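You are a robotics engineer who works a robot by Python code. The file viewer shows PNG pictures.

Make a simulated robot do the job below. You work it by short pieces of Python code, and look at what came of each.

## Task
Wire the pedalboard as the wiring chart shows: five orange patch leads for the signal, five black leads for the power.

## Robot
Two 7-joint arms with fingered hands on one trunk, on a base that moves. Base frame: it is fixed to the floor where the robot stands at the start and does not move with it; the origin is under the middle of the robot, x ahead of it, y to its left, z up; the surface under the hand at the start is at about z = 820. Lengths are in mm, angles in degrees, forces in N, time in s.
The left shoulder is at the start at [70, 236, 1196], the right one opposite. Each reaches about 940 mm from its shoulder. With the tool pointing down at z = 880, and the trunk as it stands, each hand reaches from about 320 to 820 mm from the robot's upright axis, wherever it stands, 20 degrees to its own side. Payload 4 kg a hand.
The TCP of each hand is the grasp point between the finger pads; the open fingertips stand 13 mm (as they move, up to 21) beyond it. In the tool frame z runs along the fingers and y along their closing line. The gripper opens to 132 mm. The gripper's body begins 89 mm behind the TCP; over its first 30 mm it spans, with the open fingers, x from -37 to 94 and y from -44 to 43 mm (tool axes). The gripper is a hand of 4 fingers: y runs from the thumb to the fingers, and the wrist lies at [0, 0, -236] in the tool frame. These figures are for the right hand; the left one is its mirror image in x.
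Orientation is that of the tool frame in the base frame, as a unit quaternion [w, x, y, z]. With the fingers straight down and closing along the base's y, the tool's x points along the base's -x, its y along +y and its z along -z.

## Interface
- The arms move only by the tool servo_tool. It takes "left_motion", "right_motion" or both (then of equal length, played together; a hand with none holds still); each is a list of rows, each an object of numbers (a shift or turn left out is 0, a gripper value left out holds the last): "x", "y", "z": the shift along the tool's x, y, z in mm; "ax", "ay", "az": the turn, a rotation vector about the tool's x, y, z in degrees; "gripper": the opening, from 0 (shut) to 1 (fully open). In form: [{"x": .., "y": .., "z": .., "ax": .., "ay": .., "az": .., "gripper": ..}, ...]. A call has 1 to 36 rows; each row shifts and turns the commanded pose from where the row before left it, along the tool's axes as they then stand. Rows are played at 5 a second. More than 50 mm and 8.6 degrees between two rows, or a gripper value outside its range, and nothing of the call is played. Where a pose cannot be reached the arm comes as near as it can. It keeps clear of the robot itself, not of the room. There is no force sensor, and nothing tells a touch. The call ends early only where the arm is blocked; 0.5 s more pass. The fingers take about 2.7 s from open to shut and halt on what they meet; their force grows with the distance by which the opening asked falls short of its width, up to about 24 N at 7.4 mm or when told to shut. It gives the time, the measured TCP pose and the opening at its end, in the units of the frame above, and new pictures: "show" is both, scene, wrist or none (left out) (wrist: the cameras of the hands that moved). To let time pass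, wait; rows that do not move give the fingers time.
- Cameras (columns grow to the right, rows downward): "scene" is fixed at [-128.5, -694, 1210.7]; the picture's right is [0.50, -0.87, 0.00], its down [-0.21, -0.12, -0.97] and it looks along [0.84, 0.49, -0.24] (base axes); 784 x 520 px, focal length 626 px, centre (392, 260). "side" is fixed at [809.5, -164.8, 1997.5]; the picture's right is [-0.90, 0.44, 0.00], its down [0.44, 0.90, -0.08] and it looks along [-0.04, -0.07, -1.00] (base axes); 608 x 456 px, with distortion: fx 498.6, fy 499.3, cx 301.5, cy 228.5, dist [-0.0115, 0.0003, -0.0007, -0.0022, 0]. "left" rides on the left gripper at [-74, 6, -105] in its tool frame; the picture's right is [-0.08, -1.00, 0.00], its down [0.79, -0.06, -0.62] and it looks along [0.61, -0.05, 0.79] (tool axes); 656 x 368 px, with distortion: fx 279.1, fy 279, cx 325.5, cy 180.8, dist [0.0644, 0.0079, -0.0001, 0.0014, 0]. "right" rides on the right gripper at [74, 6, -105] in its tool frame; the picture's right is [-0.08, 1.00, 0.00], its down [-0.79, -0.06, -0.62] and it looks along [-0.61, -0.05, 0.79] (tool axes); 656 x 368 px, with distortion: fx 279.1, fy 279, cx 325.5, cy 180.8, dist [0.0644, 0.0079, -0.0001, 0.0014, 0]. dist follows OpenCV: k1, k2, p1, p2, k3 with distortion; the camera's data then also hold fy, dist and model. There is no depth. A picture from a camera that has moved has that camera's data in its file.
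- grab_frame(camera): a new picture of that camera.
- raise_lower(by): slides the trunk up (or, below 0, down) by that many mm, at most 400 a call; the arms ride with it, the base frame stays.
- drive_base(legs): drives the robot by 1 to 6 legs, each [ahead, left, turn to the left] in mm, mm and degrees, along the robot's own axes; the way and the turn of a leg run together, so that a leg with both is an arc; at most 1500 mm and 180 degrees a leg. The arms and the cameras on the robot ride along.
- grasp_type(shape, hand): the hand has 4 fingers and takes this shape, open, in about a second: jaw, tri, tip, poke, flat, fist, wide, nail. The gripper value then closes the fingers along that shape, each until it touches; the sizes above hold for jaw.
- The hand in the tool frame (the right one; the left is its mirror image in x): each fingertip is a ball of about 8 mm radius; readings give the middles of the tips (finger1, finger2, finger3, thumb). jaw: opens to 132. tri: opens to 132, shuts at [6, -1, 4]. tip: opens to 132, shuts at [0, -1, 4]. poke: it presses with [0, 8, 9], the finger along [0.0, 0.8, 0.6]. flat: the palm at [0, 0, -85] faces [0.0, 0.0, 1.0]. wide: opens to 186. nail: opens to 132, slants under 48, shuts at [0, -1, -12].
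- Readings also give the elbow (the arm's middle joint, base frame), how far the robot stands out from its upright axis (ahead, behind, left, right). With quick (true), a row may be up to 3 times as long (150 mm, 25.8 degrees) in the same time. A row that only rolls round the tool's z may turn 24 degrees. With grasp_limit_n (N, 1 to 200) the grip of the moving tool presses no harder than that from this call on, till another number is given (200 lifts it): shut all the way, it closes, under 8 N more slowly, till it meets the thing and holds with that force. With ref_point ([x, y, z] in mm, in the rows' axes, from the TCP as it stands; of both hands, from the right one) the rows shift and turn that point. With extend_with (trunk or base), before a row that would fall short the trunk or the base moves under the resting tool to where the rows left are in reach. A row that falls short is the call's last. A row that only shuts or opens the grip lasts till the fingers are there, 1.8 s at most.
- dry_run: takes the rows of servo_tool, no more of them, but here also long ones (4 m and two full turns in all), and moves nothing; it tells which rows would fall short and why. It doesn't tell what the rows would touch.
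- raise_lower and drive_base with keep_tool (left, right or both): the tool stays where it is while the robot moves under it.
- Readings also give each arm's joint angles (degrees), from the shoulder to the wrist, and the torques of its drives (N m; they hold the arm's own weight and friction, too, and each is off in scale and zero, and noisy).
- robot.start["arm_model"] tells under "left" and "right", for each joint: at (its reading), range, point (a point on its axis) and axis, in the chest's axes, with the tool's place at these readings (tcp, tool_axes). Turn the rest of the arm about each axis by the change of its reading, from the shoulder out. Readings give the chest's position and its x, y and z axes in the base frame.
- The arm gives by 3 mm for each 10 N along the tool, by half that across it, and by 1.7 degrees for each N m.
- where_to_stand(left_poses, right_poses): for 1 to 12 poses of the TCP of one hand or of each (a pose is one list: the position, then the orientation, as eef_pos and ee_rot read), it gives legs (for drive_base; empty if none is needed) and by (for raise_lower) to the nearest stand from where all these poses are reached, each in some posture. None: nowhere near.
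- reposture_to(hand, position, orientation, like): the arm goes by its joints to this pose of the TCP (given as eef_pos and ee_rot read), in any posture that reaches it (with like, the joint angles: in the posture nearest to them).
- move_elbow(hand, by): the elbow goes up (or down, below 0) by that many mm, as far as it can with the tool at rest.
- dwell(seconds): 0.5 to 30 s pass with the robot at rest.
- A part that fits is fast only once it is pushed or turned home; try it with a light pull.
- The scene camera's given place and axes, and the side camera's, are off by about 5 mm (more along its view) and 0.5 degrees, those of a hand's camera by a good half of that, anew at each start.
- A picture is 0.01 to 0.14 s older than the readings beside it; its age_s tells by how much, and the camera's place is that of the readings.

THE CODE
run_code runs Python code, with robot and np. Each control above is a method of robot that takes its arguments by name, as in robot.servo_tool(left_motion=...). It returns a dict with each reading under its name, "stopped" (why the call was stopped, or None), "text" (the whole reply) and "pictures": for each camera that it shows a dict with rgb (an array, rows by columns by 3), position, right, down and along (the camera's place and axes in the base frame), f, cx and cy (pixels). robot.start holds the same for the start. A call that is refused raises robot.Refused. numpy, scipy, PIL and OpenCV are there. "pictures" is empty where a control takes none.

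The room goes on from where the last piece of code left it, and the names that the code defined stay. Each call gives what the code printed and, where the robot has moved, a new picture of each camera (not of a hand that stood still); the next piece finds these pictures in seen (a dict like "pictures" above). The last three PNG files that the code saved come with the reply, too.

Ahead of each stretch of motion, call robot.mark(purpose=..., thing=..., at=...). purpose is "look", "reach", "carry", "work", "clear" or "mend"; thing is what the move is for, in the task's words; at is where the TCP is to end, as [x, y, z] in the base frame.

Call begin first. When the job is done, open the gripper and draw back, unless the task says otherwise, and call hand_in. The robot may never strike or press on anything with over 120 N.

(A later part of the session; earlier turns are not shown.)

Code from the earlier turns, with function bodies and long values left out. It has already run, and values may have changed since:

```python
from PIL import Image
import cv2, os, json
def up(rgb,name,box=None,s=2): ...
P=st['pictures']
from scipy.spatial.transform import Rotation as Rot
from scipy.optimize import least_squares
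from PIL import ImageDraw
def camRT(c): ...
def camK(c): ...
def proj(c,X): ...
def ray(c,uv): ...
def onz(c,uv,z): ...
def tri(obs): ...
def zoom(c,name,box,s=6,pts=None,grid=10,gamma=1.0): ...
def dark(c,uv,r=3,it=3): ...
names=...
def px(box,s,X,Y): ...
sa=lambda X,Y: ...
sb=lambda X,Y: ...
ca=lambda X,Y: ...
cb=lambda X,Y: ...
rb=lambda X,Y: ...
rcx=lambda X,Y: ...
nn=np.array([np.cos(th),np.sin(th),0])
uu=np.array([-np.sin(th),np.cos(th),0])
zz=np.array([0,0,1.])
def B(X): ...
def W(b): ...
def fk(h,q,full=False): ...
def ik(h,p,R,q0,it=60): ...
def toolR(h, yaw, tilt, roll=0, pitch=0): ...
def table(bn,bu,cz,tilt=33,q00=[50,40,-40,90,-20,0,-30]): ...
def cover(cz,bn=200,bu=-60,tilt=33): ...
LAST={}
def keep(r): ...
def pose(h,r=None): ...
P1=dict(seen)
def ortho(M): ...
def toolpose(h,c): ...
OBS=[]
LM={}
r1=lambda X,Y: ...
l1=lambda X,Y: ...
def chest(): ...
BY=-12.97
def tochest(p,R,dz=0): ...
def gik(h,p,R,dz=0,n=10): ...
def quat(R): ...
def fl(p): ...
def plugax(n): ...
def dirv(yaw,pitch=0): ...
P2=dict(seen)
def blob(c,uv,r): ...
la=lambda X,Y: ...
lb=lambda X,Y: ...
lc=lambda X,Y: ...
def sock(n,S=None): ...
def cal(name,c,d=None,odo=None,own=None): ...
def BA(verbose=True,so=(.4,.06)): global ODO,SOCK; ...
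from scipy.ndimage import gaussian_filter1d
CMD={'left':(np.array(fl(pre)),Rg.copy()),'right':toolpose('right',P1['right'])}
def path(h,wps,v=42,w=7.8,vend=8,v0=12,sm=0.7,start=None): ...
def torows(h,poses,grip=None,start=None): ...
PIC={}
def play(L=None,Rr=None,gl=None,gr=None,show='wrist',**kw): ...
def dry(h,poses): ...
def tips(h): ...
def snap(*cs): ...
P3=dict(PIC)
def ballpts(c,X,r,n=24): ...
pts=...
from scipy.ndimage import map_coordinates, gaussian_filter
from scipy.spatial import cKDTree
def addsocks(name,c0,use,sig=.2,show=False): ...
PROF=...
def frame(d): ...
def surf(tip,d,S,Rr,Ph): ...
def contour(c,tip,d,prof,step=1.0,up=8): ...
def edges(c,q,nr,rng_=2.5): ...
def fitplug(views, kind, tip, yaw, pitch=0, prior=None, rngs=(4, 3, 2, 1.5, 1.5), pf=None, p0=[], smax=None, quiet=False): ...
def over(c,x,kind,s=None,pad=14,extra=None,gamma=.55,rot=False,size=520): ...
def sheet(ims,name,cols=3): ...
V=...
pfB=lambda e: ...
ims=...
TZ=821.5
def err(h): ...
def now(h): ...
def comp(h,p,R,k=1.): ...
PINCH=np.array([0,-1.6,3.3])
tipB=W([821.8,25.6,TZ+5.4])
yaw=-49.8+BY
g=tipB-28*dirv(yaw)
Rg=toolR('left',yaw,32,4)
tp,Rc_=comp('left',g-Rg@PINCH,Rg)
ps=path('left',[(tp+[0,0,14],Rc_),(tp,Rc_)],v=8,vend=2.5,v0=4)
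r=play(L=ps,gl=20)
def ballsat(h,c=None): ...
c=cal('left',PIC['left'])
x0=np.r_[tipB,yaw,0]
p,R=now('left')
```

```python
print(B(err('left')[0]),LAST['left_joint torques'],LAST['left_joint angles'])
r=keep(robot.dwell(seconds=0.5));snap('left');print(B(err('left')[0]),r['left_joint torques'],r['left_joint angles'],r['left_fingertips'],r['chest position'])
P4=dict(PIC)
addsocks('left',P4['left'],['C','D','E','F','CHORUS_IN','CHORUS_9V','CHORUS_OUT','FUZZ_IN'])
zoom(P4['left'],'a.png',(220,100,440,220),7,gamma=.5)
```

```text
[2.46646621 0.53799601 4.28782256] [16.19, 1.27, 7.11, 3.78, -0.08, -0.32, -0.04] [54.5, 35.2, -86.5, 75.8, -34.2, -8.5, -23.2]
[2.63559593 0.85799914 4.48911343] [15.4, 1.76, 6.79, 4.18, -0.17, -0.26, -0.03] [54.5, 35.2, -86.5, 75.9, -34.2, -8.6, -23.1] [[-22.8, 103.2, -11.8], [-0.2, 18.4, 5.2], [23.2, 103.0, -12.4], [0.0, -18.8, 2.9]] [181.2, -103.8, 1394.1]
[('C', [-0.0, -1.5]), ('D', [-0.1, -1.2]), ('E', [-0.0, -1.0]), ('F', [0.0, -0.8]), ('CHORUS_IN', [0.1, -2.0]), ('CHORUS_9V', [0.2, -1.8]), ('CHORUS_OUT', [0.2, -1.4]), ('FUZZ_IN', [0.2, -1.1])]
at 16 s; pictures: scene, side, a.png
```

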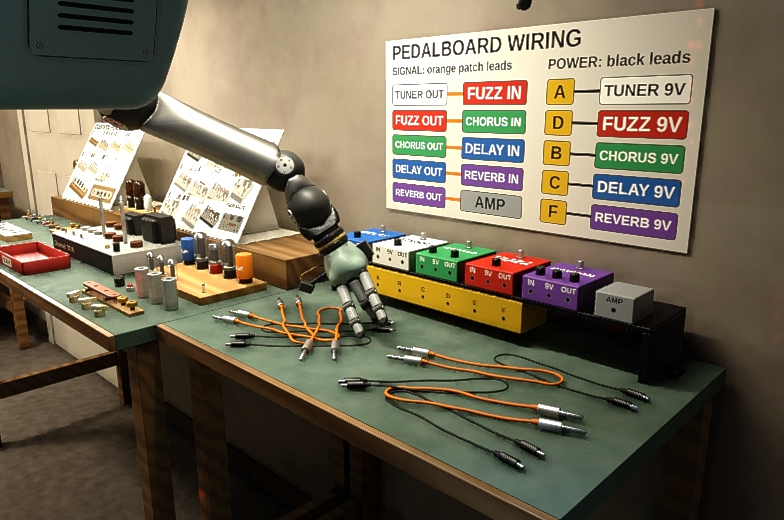

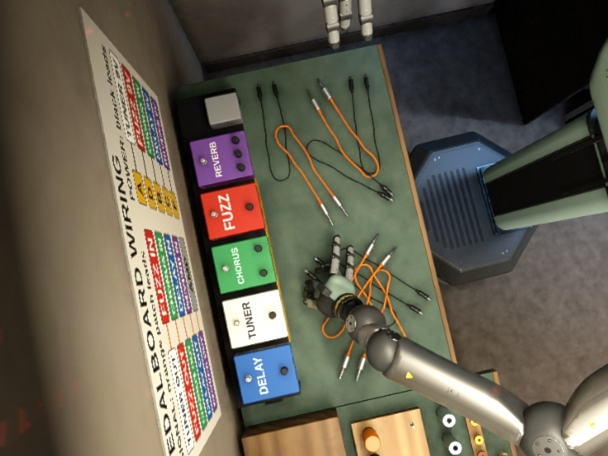

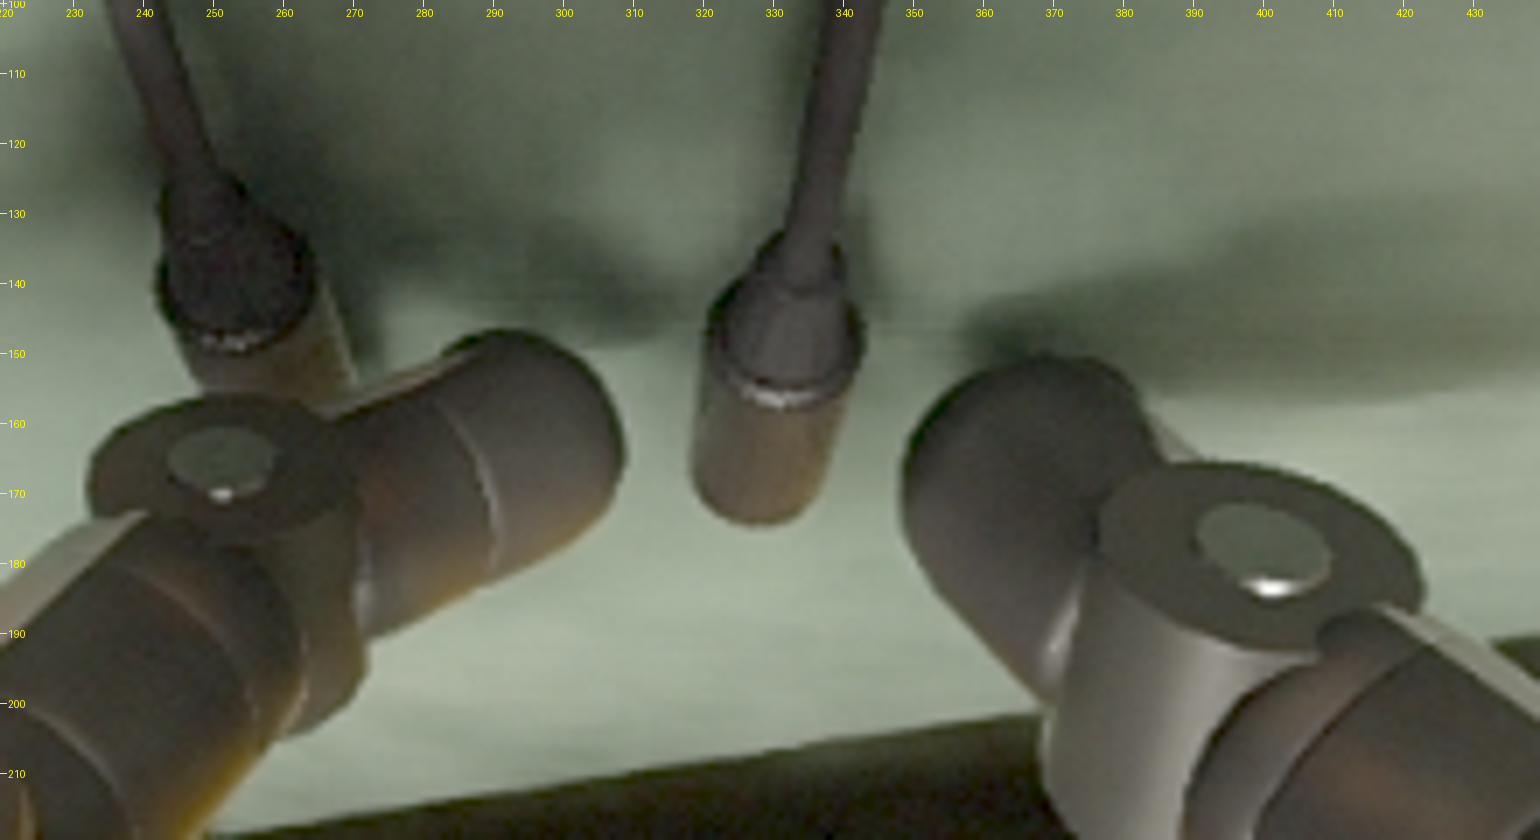

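```python
snap('side','scene')
cs=cal('side',PIC['side']);cc=cal('scene',PIC['scene'])
def avg(name,n=6):
    c=robot.grab_frame(camera=name)['pictures'][name];a=c['rgb'].astype(float)
    for i in range(n-1): a+=robot.grab_frame(camera=name)['pictures'][name]['rgb']
    c['rgb']=(a/n).round().astype(np.uint8);PIC[name]=c;return c
sheet([over(cs,x0,'B',extra=ballsat('left',cs),pad=16,size=760),zoom(PIC['side'],None,(292,245,342,295),15.2,gamma=.6)],'a.png')
zoom(PIC['scene'],'b.png',(335,290,410,345),18,gamma=.6)
BA()
```

```text
('scene', 60, 0.18, [])
('right', 48, 0.18, [0.06, -0.05, 0.05, -0.01, -0.0, -0.02])
('right', 25, 0.22, [-0.01, 0.09, -0.07, 0.01, -0.02, -0.01])
('side', 40, 0.2, [])
('left', 23, 0.21, [-0.01, -0.01, -0.0, 0.0, 0.01, -0.05])
('left', 20, 0.13, [-0.2, -0.45, -0.32, -0.02, -0.0, 0.03])
('left', 10, 0.07, [0.21, -0.03, 0.44, 0.0, 0.0, 0.04])
('left', 8, 0.06, [-0.04, 0.47, -0.15, 0.02, -0.02, -0.04])
scene [ 5.    3.06 -2.72 -0.11  0.26 -0.08] [2.19 2.1  2.32 0.08 0.11 0.09]
side [-0.33 -0.77  3.92  0.06  0.03 -0.19] [3.39 3.21 2.54 0.15 0.17 0.12]
right [ 1.44  1.02 -2.58 -0.02 -0.3  -0.33] [1.15 1.32 1.94 0.1  0.08 0.09]
left [-1.41 -0.75 -3.34 -0.02 -0.11 -0.11] [0.92 1.48 1.23 0.08 0.11 0.09]
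SOCK [ 884.64  -15.01  921.82   -0.76   -0.14   -0.08  -57.72 -336.82  115.6    32.89   59.8 ] [0.94 0.65 1.76 0.11 0.12 0.08 0.12 0.6  0.21 0.07 0.11] ODO [ 0.31 -0.22  0.12] [1.12 1.41 0.1 ] cost 37.7149066456371
at 16 s; pictures: a.png, b.png
```

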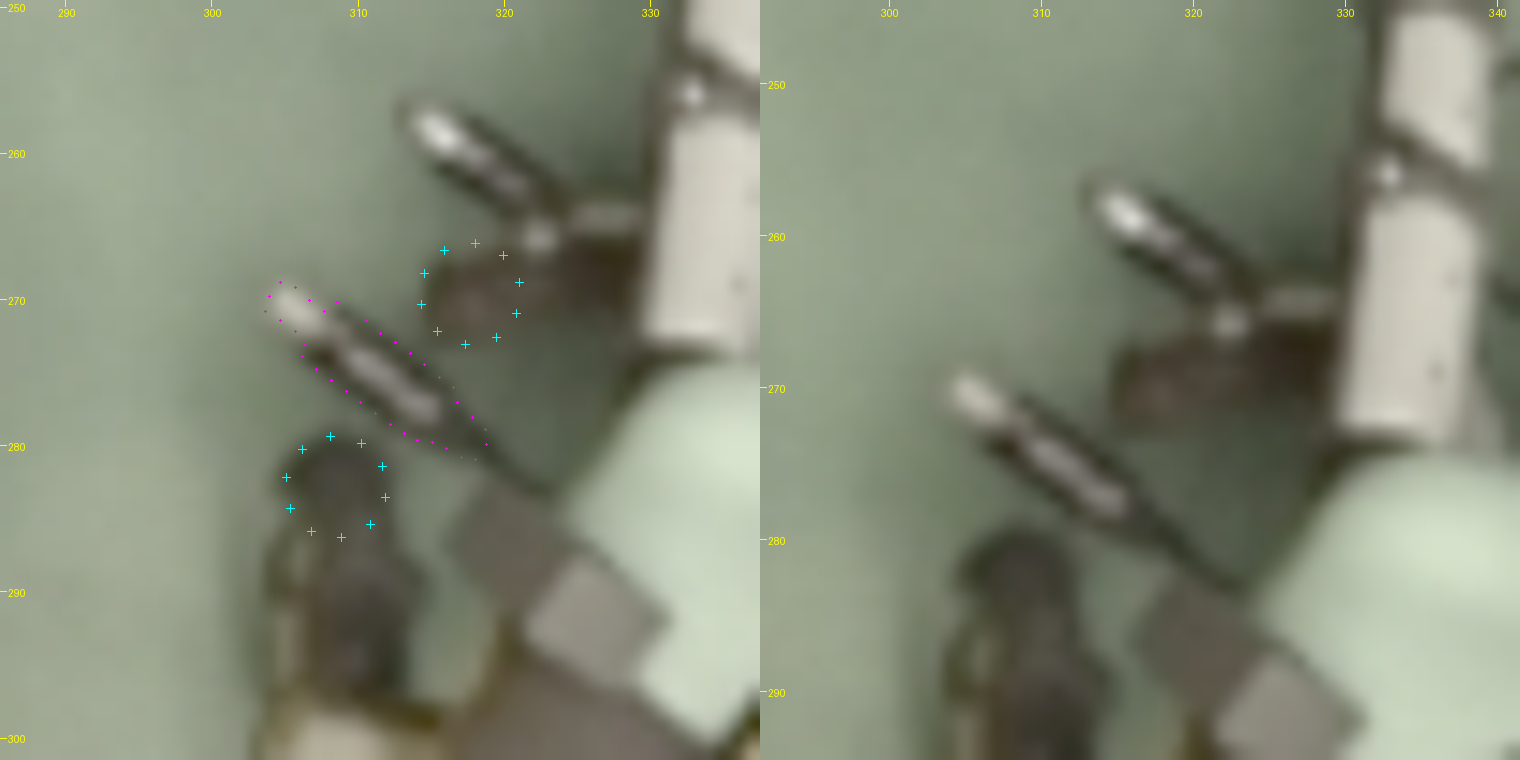

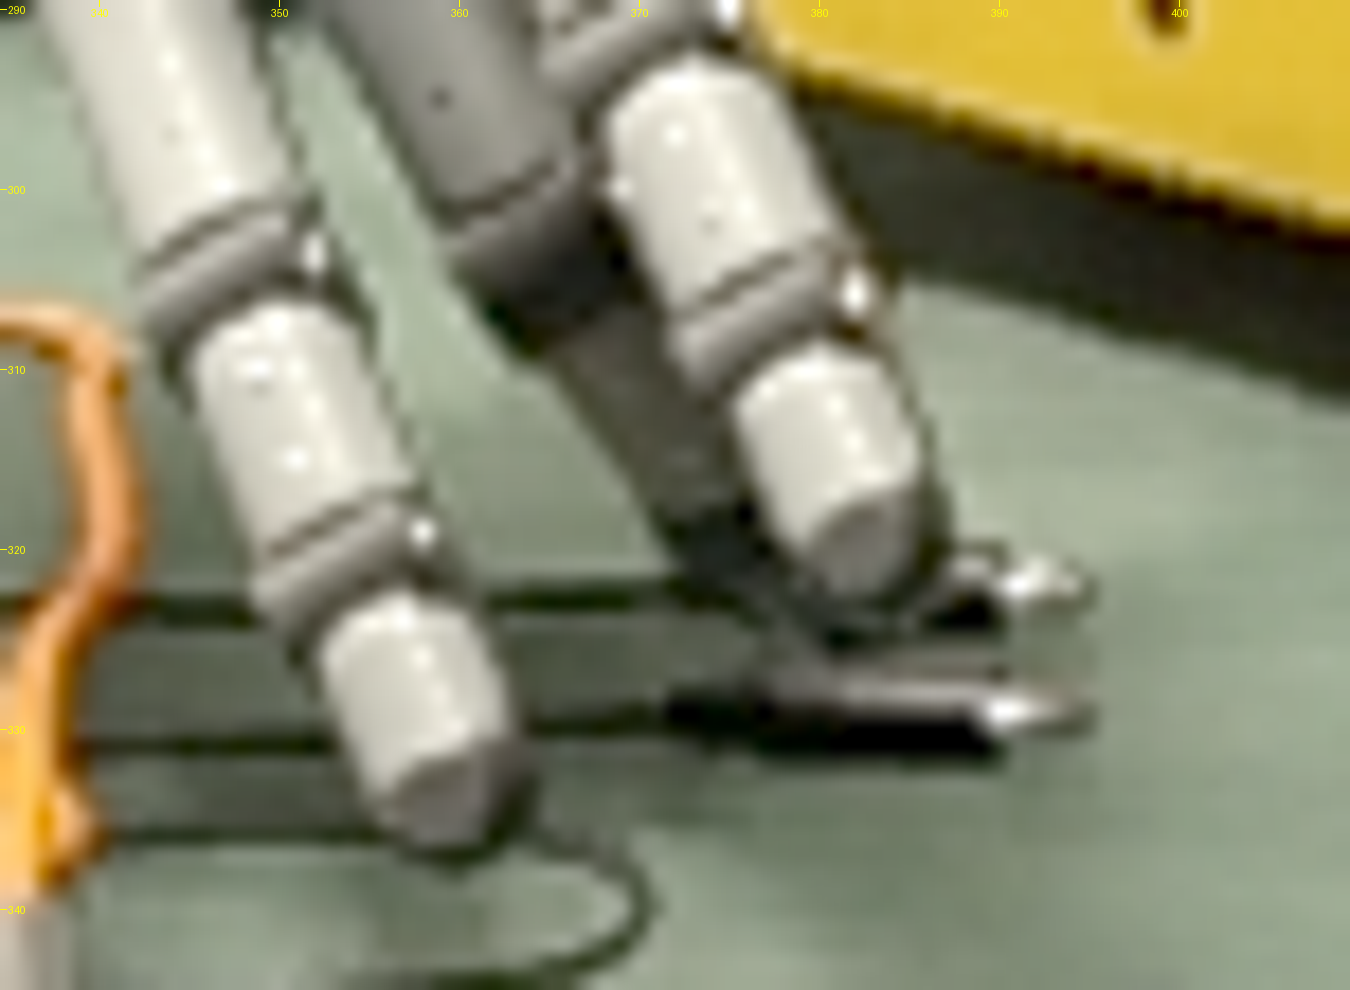

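```python
p,R=now('left');pc=p+R@PINCH
Rg=toolR('left',yaw,32,1.2)
g=tipB-27.5*dirv(yaw);g[2]=829.3
tp=g-Rg@PINCH-W([1.2,1.0,1.0])
ps=path('left',[(tp,Rg)],v=8,w=2,vend=3,v0=4)
r=play(L=ps+[ps[-1]]*5,gl=[20]*len(ps)+[0]*5);print(r['left_joint torques'])
snap('left','scene','side')
c=cal('left',PIC['left'])
sheet([over(c,x0,'B',extra=ballsat('left'),size=760),zoom(PIC['side'],None,(292,245,342,295),15.2,gamma=.6)],'a.png')
```

```text
left rows 8 B [804.   48.9 835.9] err [3.41 2.96 4.77] [-0.07 -0.38  0.25] w 0.9 tips [-0.5, 7.3, 4.4] [0.2, -13.1, 4.0] q [ 54.  36. -87.  78. -33. -12. -24.] t 18.2
[13.92, 0.34, 6.0, 4.28, -0.67, 0.08, -0.01]
at 18 s; pictures: scene, left, side, a.png
```

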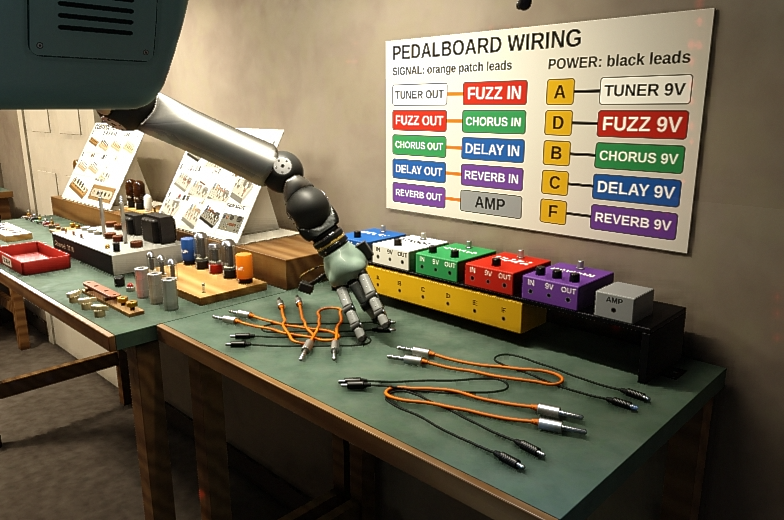

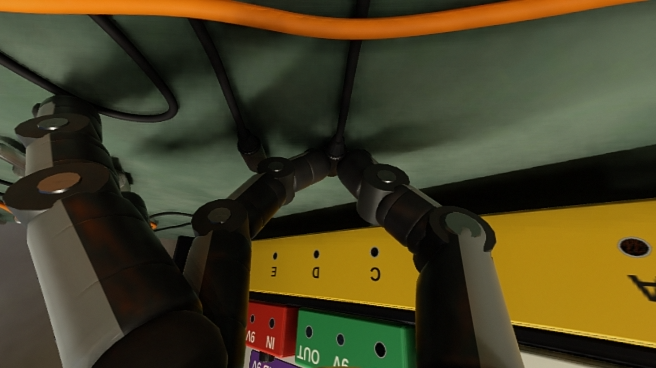

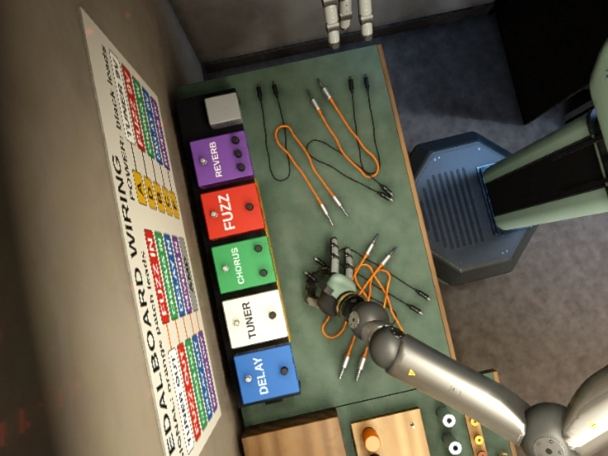

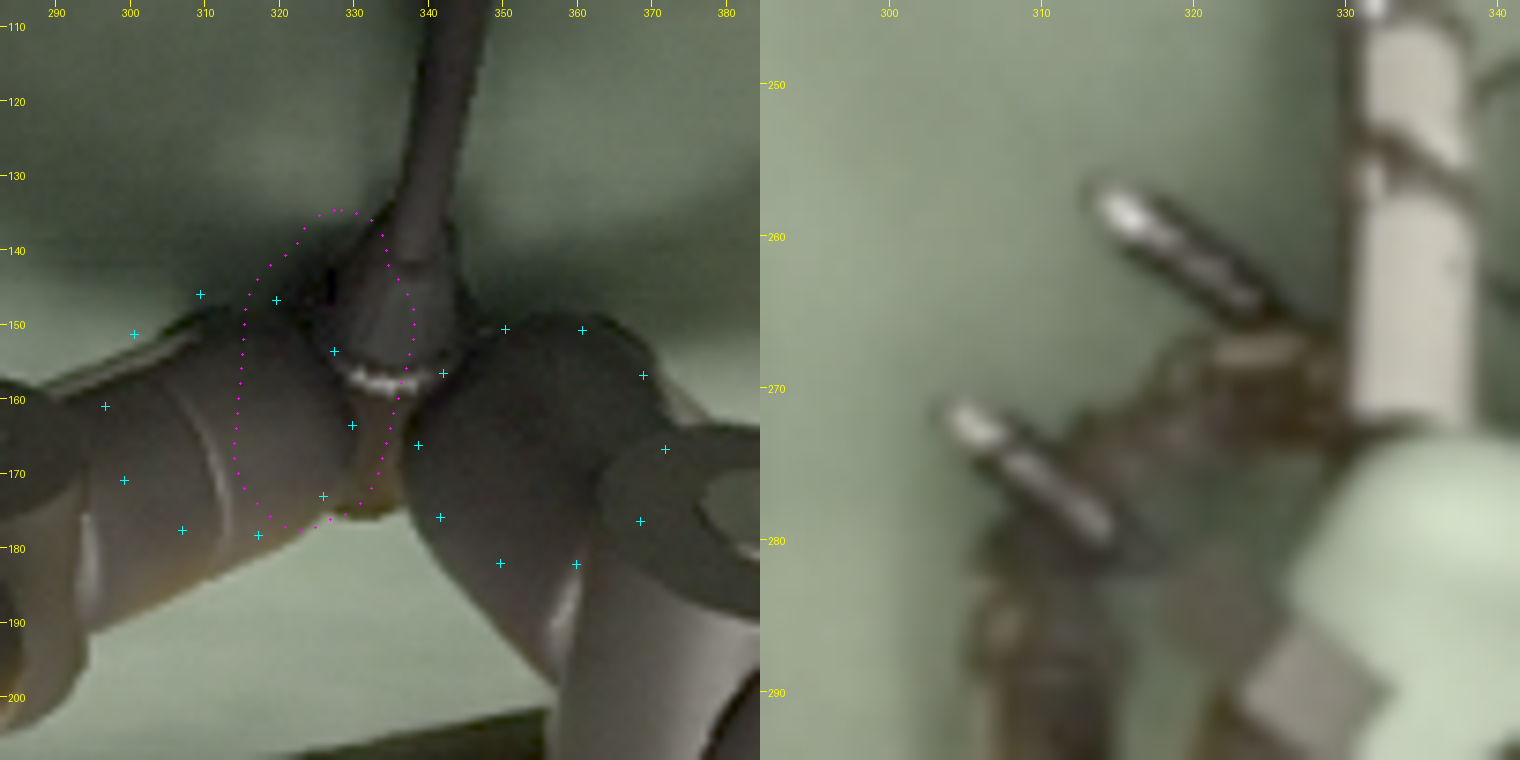

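```python
robot.mark(purpose='carry',thing='black power lead to DELAY 9V',at=fl(sock('DELAY_9V')-25*nn))
p,R=CMD['left']
ps=path('left',[(p+[0,0,30],R)],v=8,vend=5,v0=4)
r=play(L=ps);print(r['left_joint torques'],r['left_fingertips'])
snap('left','scene','side')
sheet([zoom(PIC['left'],None,(275,105,395,225),6.4,gamma=.55),zoom(PIC['scene'],None,(350,280,410,340),12.8,gamma=.6)],'a.png')
```

```text
left rows 5 B [800.5  47.8 863.5] err [-0.07  1.9   2.4 ] [-0.07  0.24  0.08] w 0.3 tips [-0.5, 3.1, 3.4] [0.9, -9.1, 2.5] q [ 56.  38. -86.  83. -36. -14. -21.] t 19.7
[19.5, 1.07, 10.32, 4.07, 1.0, -0.17, -0.18] [[-22.5, 90.4, -2.4], [-0.5, 3.1, 3.4], [22.8, 91.0, -2.6], [0.9, -9.1, 2.5]]
at 20 s; pictures: scene, left, side, a.png
```

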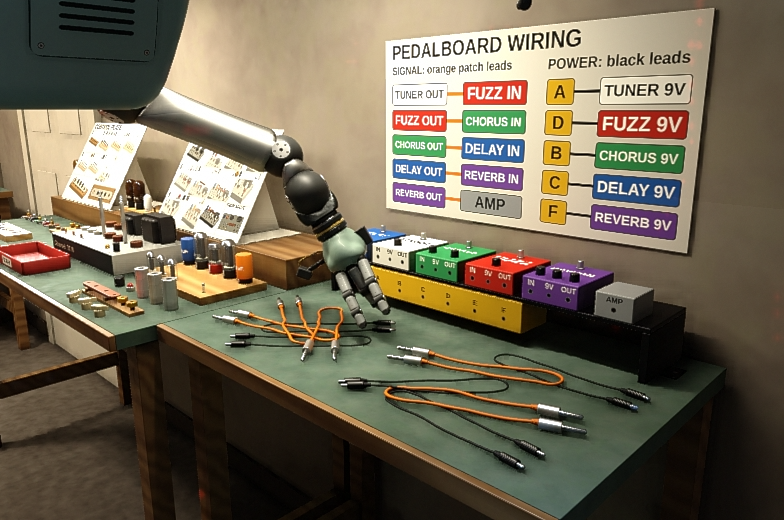

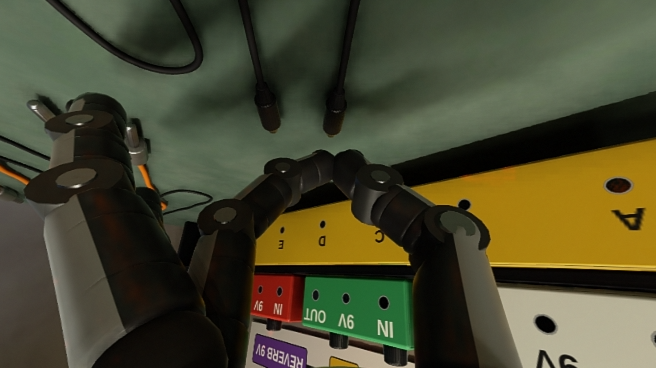

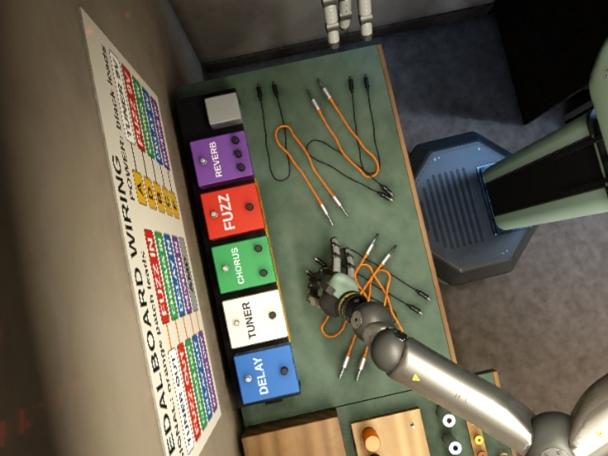

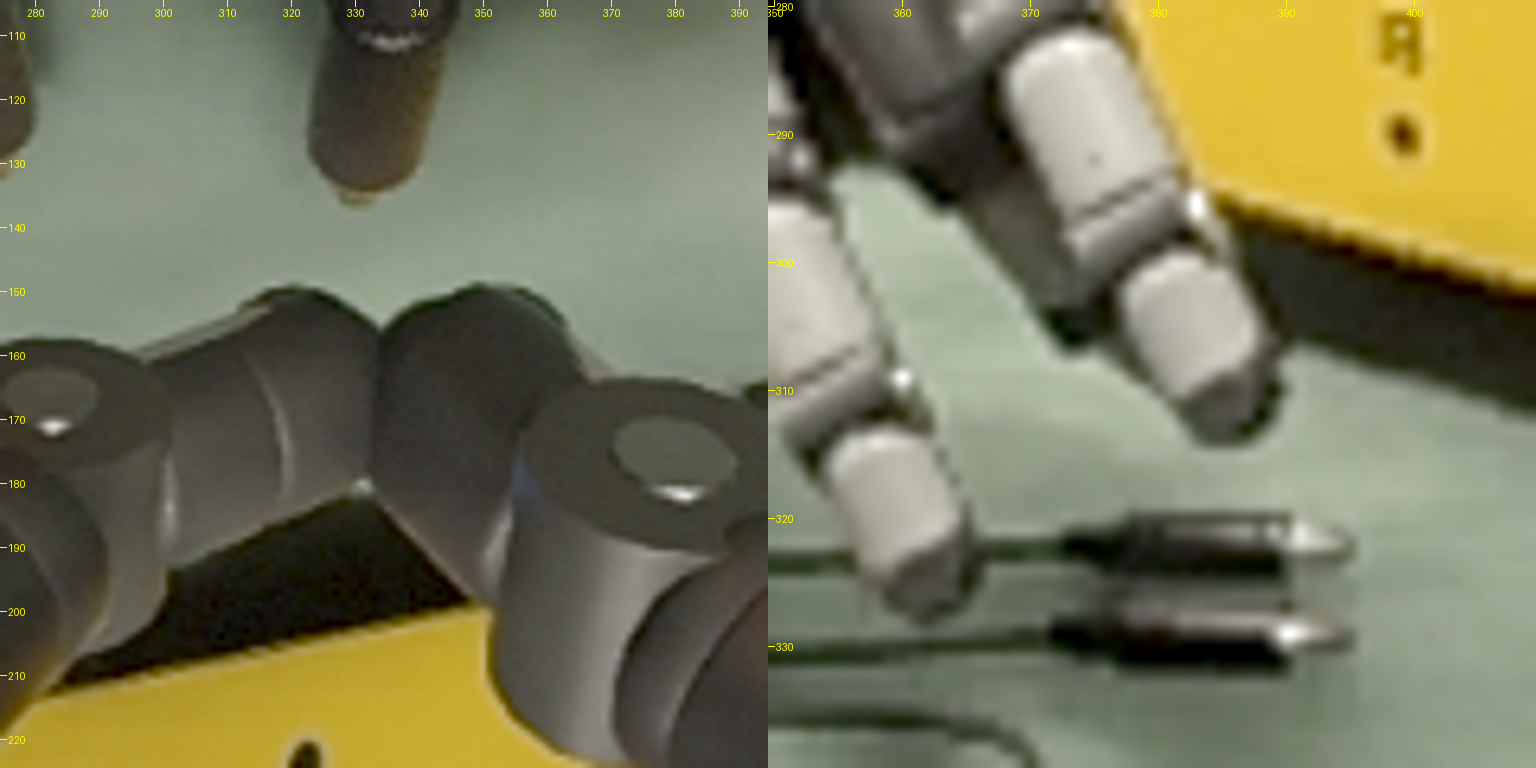

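```python
def Jt(h,q,pt):
    P_,R_,pts,axs=fk(h,q,True);X=P_+R_@np.array(pt,float);return np.cross(axs,X-pts)/1000.
q=[54.5,35.2,-86.5,75.8,-34.2,-8.5,-23.2]
free=np.array([19.95,2.1,10.5,4.82,1.11,-0.27,-0.05]);free2=np.array([19.5,1.07,10.32,4.07,1.0,-0.17,-0.18])
sig=np.array([.5,.6,.4,.4,.08,.08,.05])
for nm,t in [('c1',[15.8,1.5,6.95,4.0,-0.12,-0.29,-0.035]),('c2',[13.92,0.34,6.0,4.28,-0.67,0.08,-0.01])]:
    d=np.array(t)-(free+free2)/2;print(nm,d.round(2))
    for k,pt in {'thumb':[0,-19,11],'finger':[0,18,11],'dip':[0,38,-3],'rear':[-23,100,-3],'cam':[-85,6,-90]}.items():
        J=Jt('left',q,pt);F=np.linalg.lstsq(-J/sig[:,None],d/sig,rcond=None)[0];print('  ',k,F.round(1),(-J@F-d).round(2),'chi %.1f'%np.linalg.norm((-J@F-d)/sig))
```

```text
c1 [-3.93 -0.08 -3.46 -0.45 -1.18 -0.07  0.08]
   thumb [0.8 0.9 6.8] [-0.31 -0.18  0.5  -0.18 -0.02  0.   -0.01] chi 1.5
   finger [1.4 1.2 6.3] [-0.19 -0.43  0.5   0.11 -0.01 -0.03 -0.14] chi 3.2
   dip [1.8 1.3 6. ] [-0.11 -0.54  0.54  0.29  0.02 -0.02 -0.21] chi 4.6
   rear [2.7 2.  5.2] [ 0.07 -1.14  0.69  0.88  0.15  0.07 -0.32] chi 7.5
   cam [ 3.8 -1.4  5.4] [-0.55  1.05  0.45 -0.15  0.03  0.03  0.03] chi 2.5
c2 [-5.81 -1.24 -4.41 -0.17 -1.72  0.3   0.1 ]
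   thumb [2.2 2.2 8.7] [-0.28 -0.06  0.29  0.15 -0.01 -0.02 -0.02] chi 1.1
   finger [3.1 2.5 7.9] [-0.09 -0.33  0.32  0.54  0.   -0.05 -0.18] chi 4.1
   dip [3.7 2.6 7.4] [ 0.04 -0.47  0.38  0.79  0.04 -0.05 -0.27] chi 6.0
   rear [4.8 3.4 6.3] [ 0.28 -1.11  0.59  1.48  0.19  0.06 -0.38] chi 9.2
   cam [ 6.2 -0.8  7. ] [-0.67  1.77  0.23 -0.04  0.12 -0.14  0.17] chi 5.3
at 20 s; pictures: none, as the robot has not moved
```

```python
robot.mark(purpose='mend',thing='black power lead, plug slipped from the pinch',at=fl(g))
r=keep(robot.grasp_type(shape='nail',hand='left'));print(r['left_gripper_width'],r['left_fingertips'])
snap('left');P5=dict(PIC)
x=fitplug([(cal('left',PIC['left']),1,None),(cal('scene',PIC['scene']),.5,lambda q,S:S>0)],'B',W([823,27,826.3]),-50+BY,0,prior=lambda t,d,x:[x[4]/2,(t[2]-826.3)/.5])
sheet([over(cal('left',PIC['left']),x,'B'),over(cal('scene',PIC['scene']),x,'B')],'a.png')
XB=x
```

```text
131.8 [[-23.1, 99.5, -10.2], [0.6, 66.7, 8.1], [23.3, 98.7, -8.7], [-0.1, -68.2, 6.6]]
fit tip [821.5  24.9 826.5] yaw -50.5 pitch -0.4 [] sd [0.3 0.5 0.3 0.4 0.7] [(96, 0.2), (41, 0.17)]
at 21 s; pictures: scene, left, side, a.png
```

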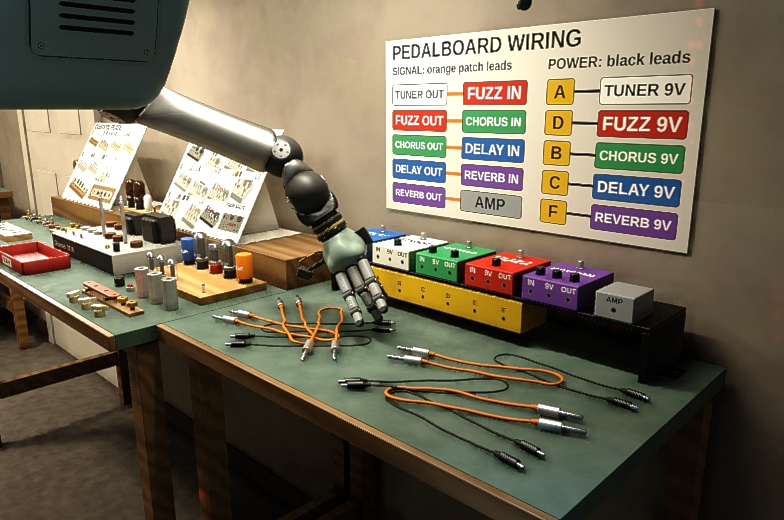

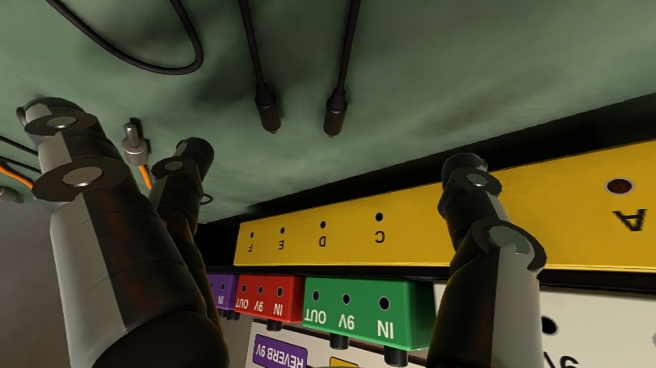

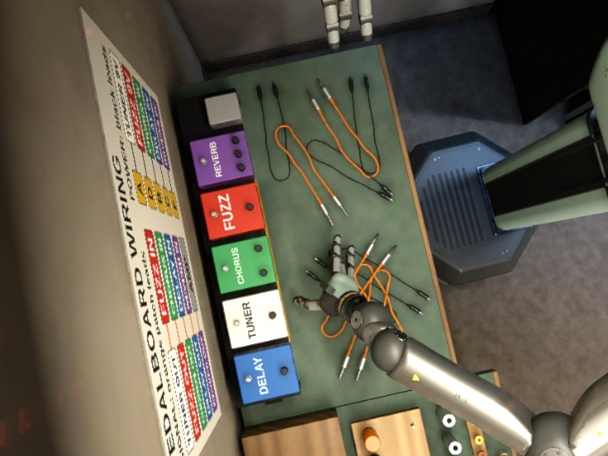

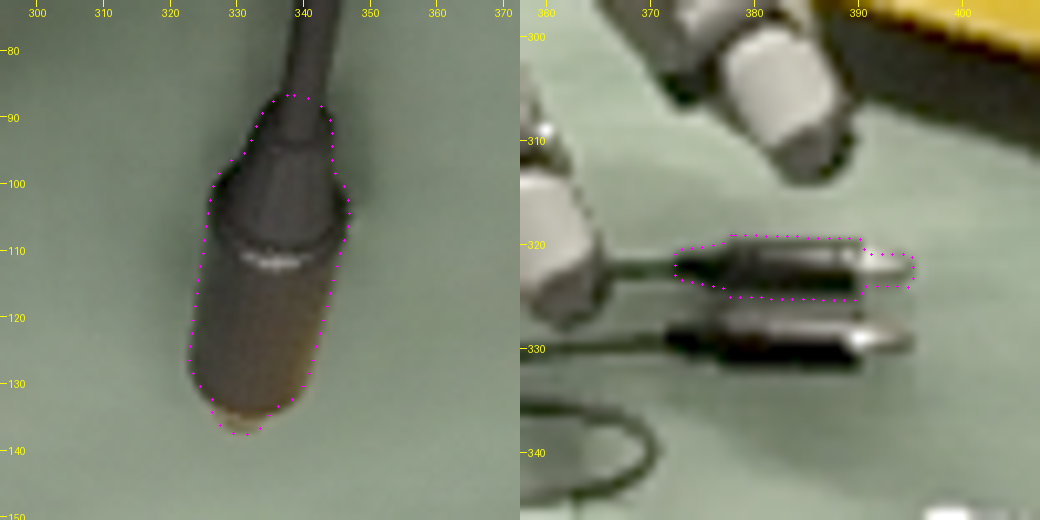

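```python
tipB=XB[:3];yaw=XB[3]
g=tipB-26*dirv(yaw)
Rg=toolR('left',yaw,0,0)
tp=np.r_[g[:2],850.]-Rg@np.array([0,-1.5,0])-W([0.3,1.5,1.0])
ps=path('left',[(tp,Rg)],w=4.5,vend=20,v0=20)
dry('left',ps)
r=play(L=ps+[ps[-1]]*4,gl=22);print(r['left_fingertips'])
snap('left','scene','side')
c=cal('left',PIC['left'])
zoom(PIC['left'],'a.png',(170,80,500,280),4.8,ballsat('left'),gamma=.55)
zoom(PIC['scene'],'b.png',(335,230,425,345),9,gamma=.6)
```

```text
dry 9 every row is in reach
left fingertips at the last pose, as now bent (base frame): [[693.0, -163.0, 859.0], [733.0, -169.0, 841.0], [714.0, -204.0, 858.0], [854.0, -108.0, 843.0]]
left rows 13 B [803.3  42.4 850.5] err [-0.17 -0.05  1.53] [-0.11  0.19  0.07] w 21.2 tips [0.0, 17.7, -10.7] [-0.5, -20.8, -12.1] q [ 68.   9. -92.  46. -70. -12. -15.] t 24.4
[[-23.9, 102.0, -12.5], [0.0, 17.7, -10.7], [22.9, 101.7, -12.0], [-0.5, -20.8, -12.1]]
at 24 s; pictures: scene, left, side, a.png, b.png
```

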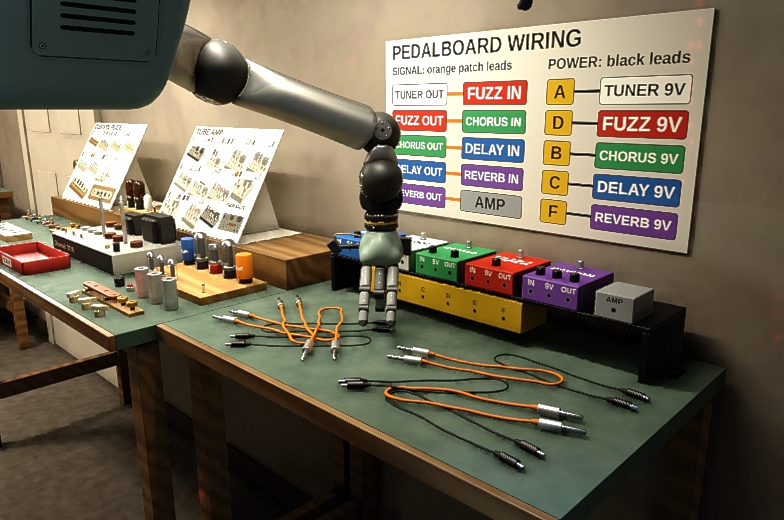

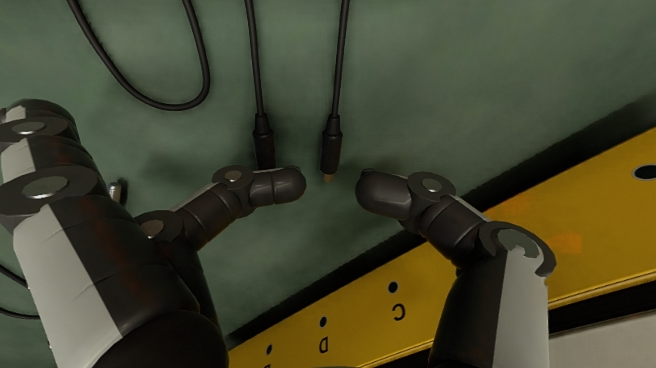

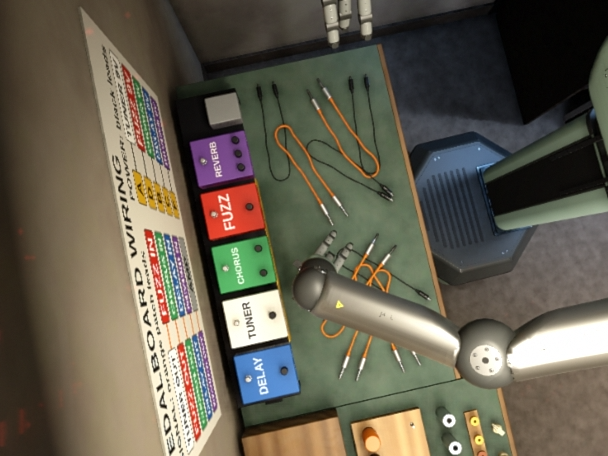

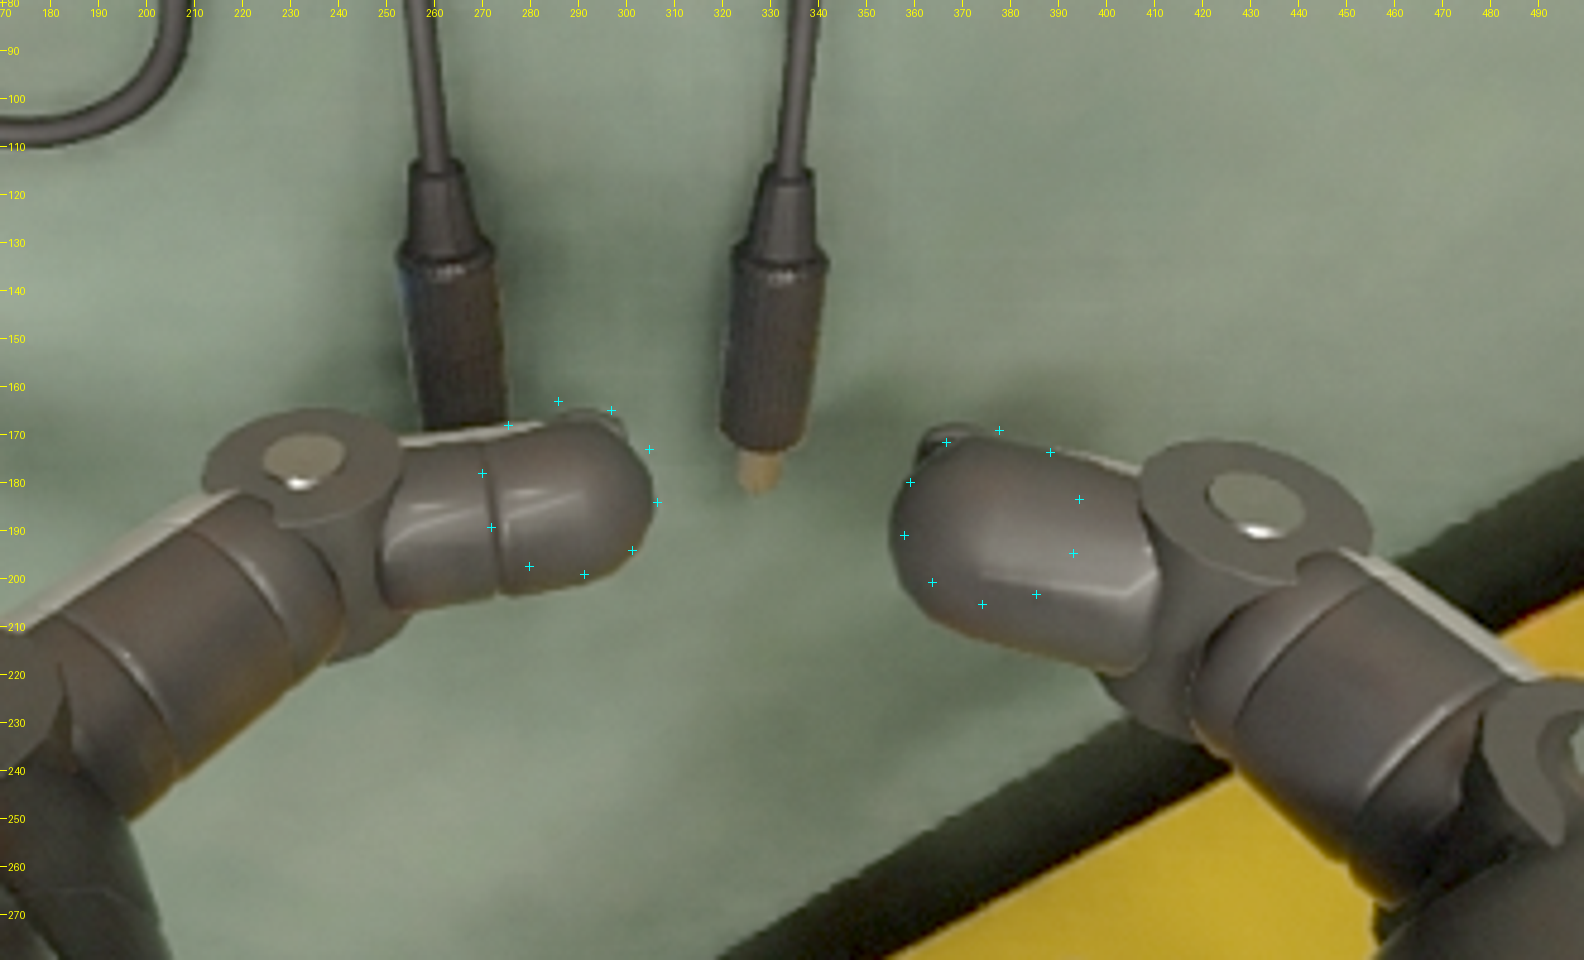

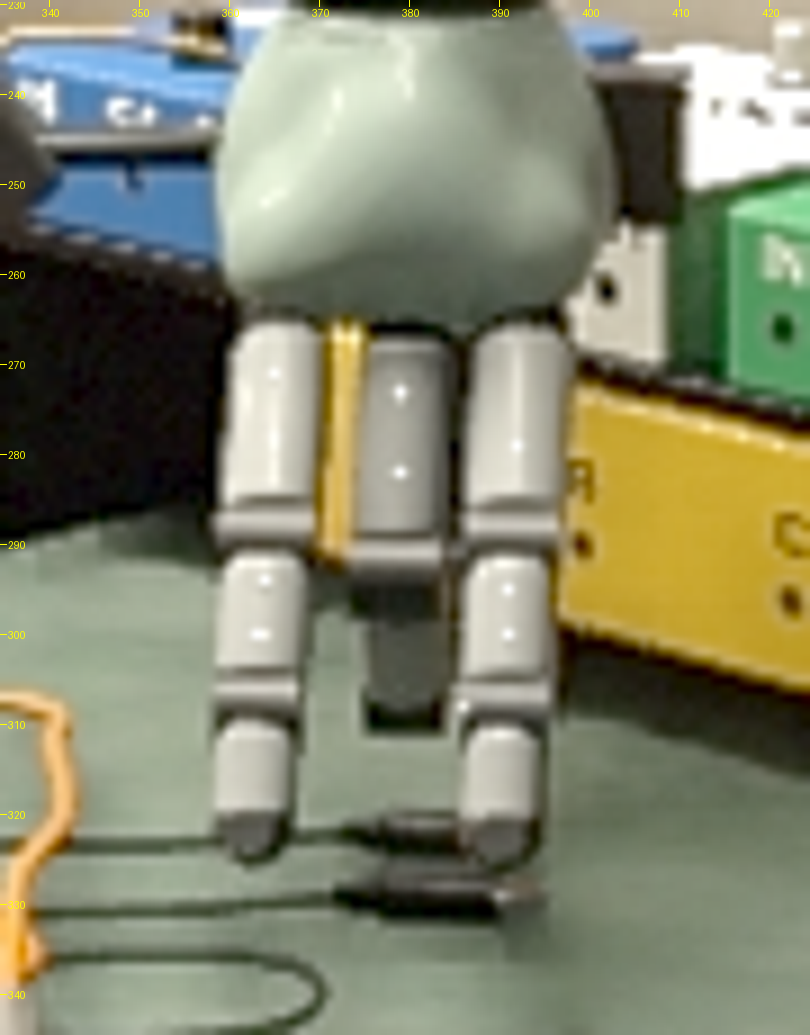

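```python
P6=dict(PIC)
addsocks('left',P6['left'],['C','D'])
p,R=CMD['left']
r=play(L=path('left',[(p+[0,0,16],R)],v=10,vend=8,v0=8),show='none')
r=keep(robot.grasp_type(shape='tip',hand='left'))
p,R=CMD['left']
ps=path('left',[(p-[0,0,20],R)],v=3,vend=3,v0=2)
r=play(L=[(p,R)]*4+ps,gl=19);print(r['left_fingertips'])
snap('left','scene')
c=cal('left',PIC['left'])
x=fitplug([(c,1,None),(cal('left',P5['left']),1,None),(cal('left',P6['left']),1,None)],'B',XB[:3],XB[3],0,prior=lambda t,d,x:[x[4]/2])
sheet([over(c,x,'B',extra=ballsat('left'),size=760),over(cal('left',P5['left']),x,'B',size=760)],'a.png')
```

```text
[('C', [-2.0, -0.2]), ('D', [-1.5, -0.4])]
left rows 11 B [806.   43.8 843.8] err [ 2.47  1.34 -1.24] [-0.06  0.11  0.09] w 18.9 tips [1.2, 16.7, 5.1] [-0.3, -18.1, 4.4] q [ 68.   8. -93.  45. -70. -11. -16.] t 31.3
[[-23.9, 102.0, -12.5], [1.2, 16.7, 5.1], [22.9, 101.7, -12.0], [-0.3, -18.1, 4.4]]
fit tip [822.3  23.3 826. ] yaw -52.0 pitch -0.3 [] sd [0.3 0.4 0.5 0.4 1.2] [(95, 1.03), (91, 0.35), (43, 0.8)]
at 31 s; pictures: scene, left, side, a.png
```

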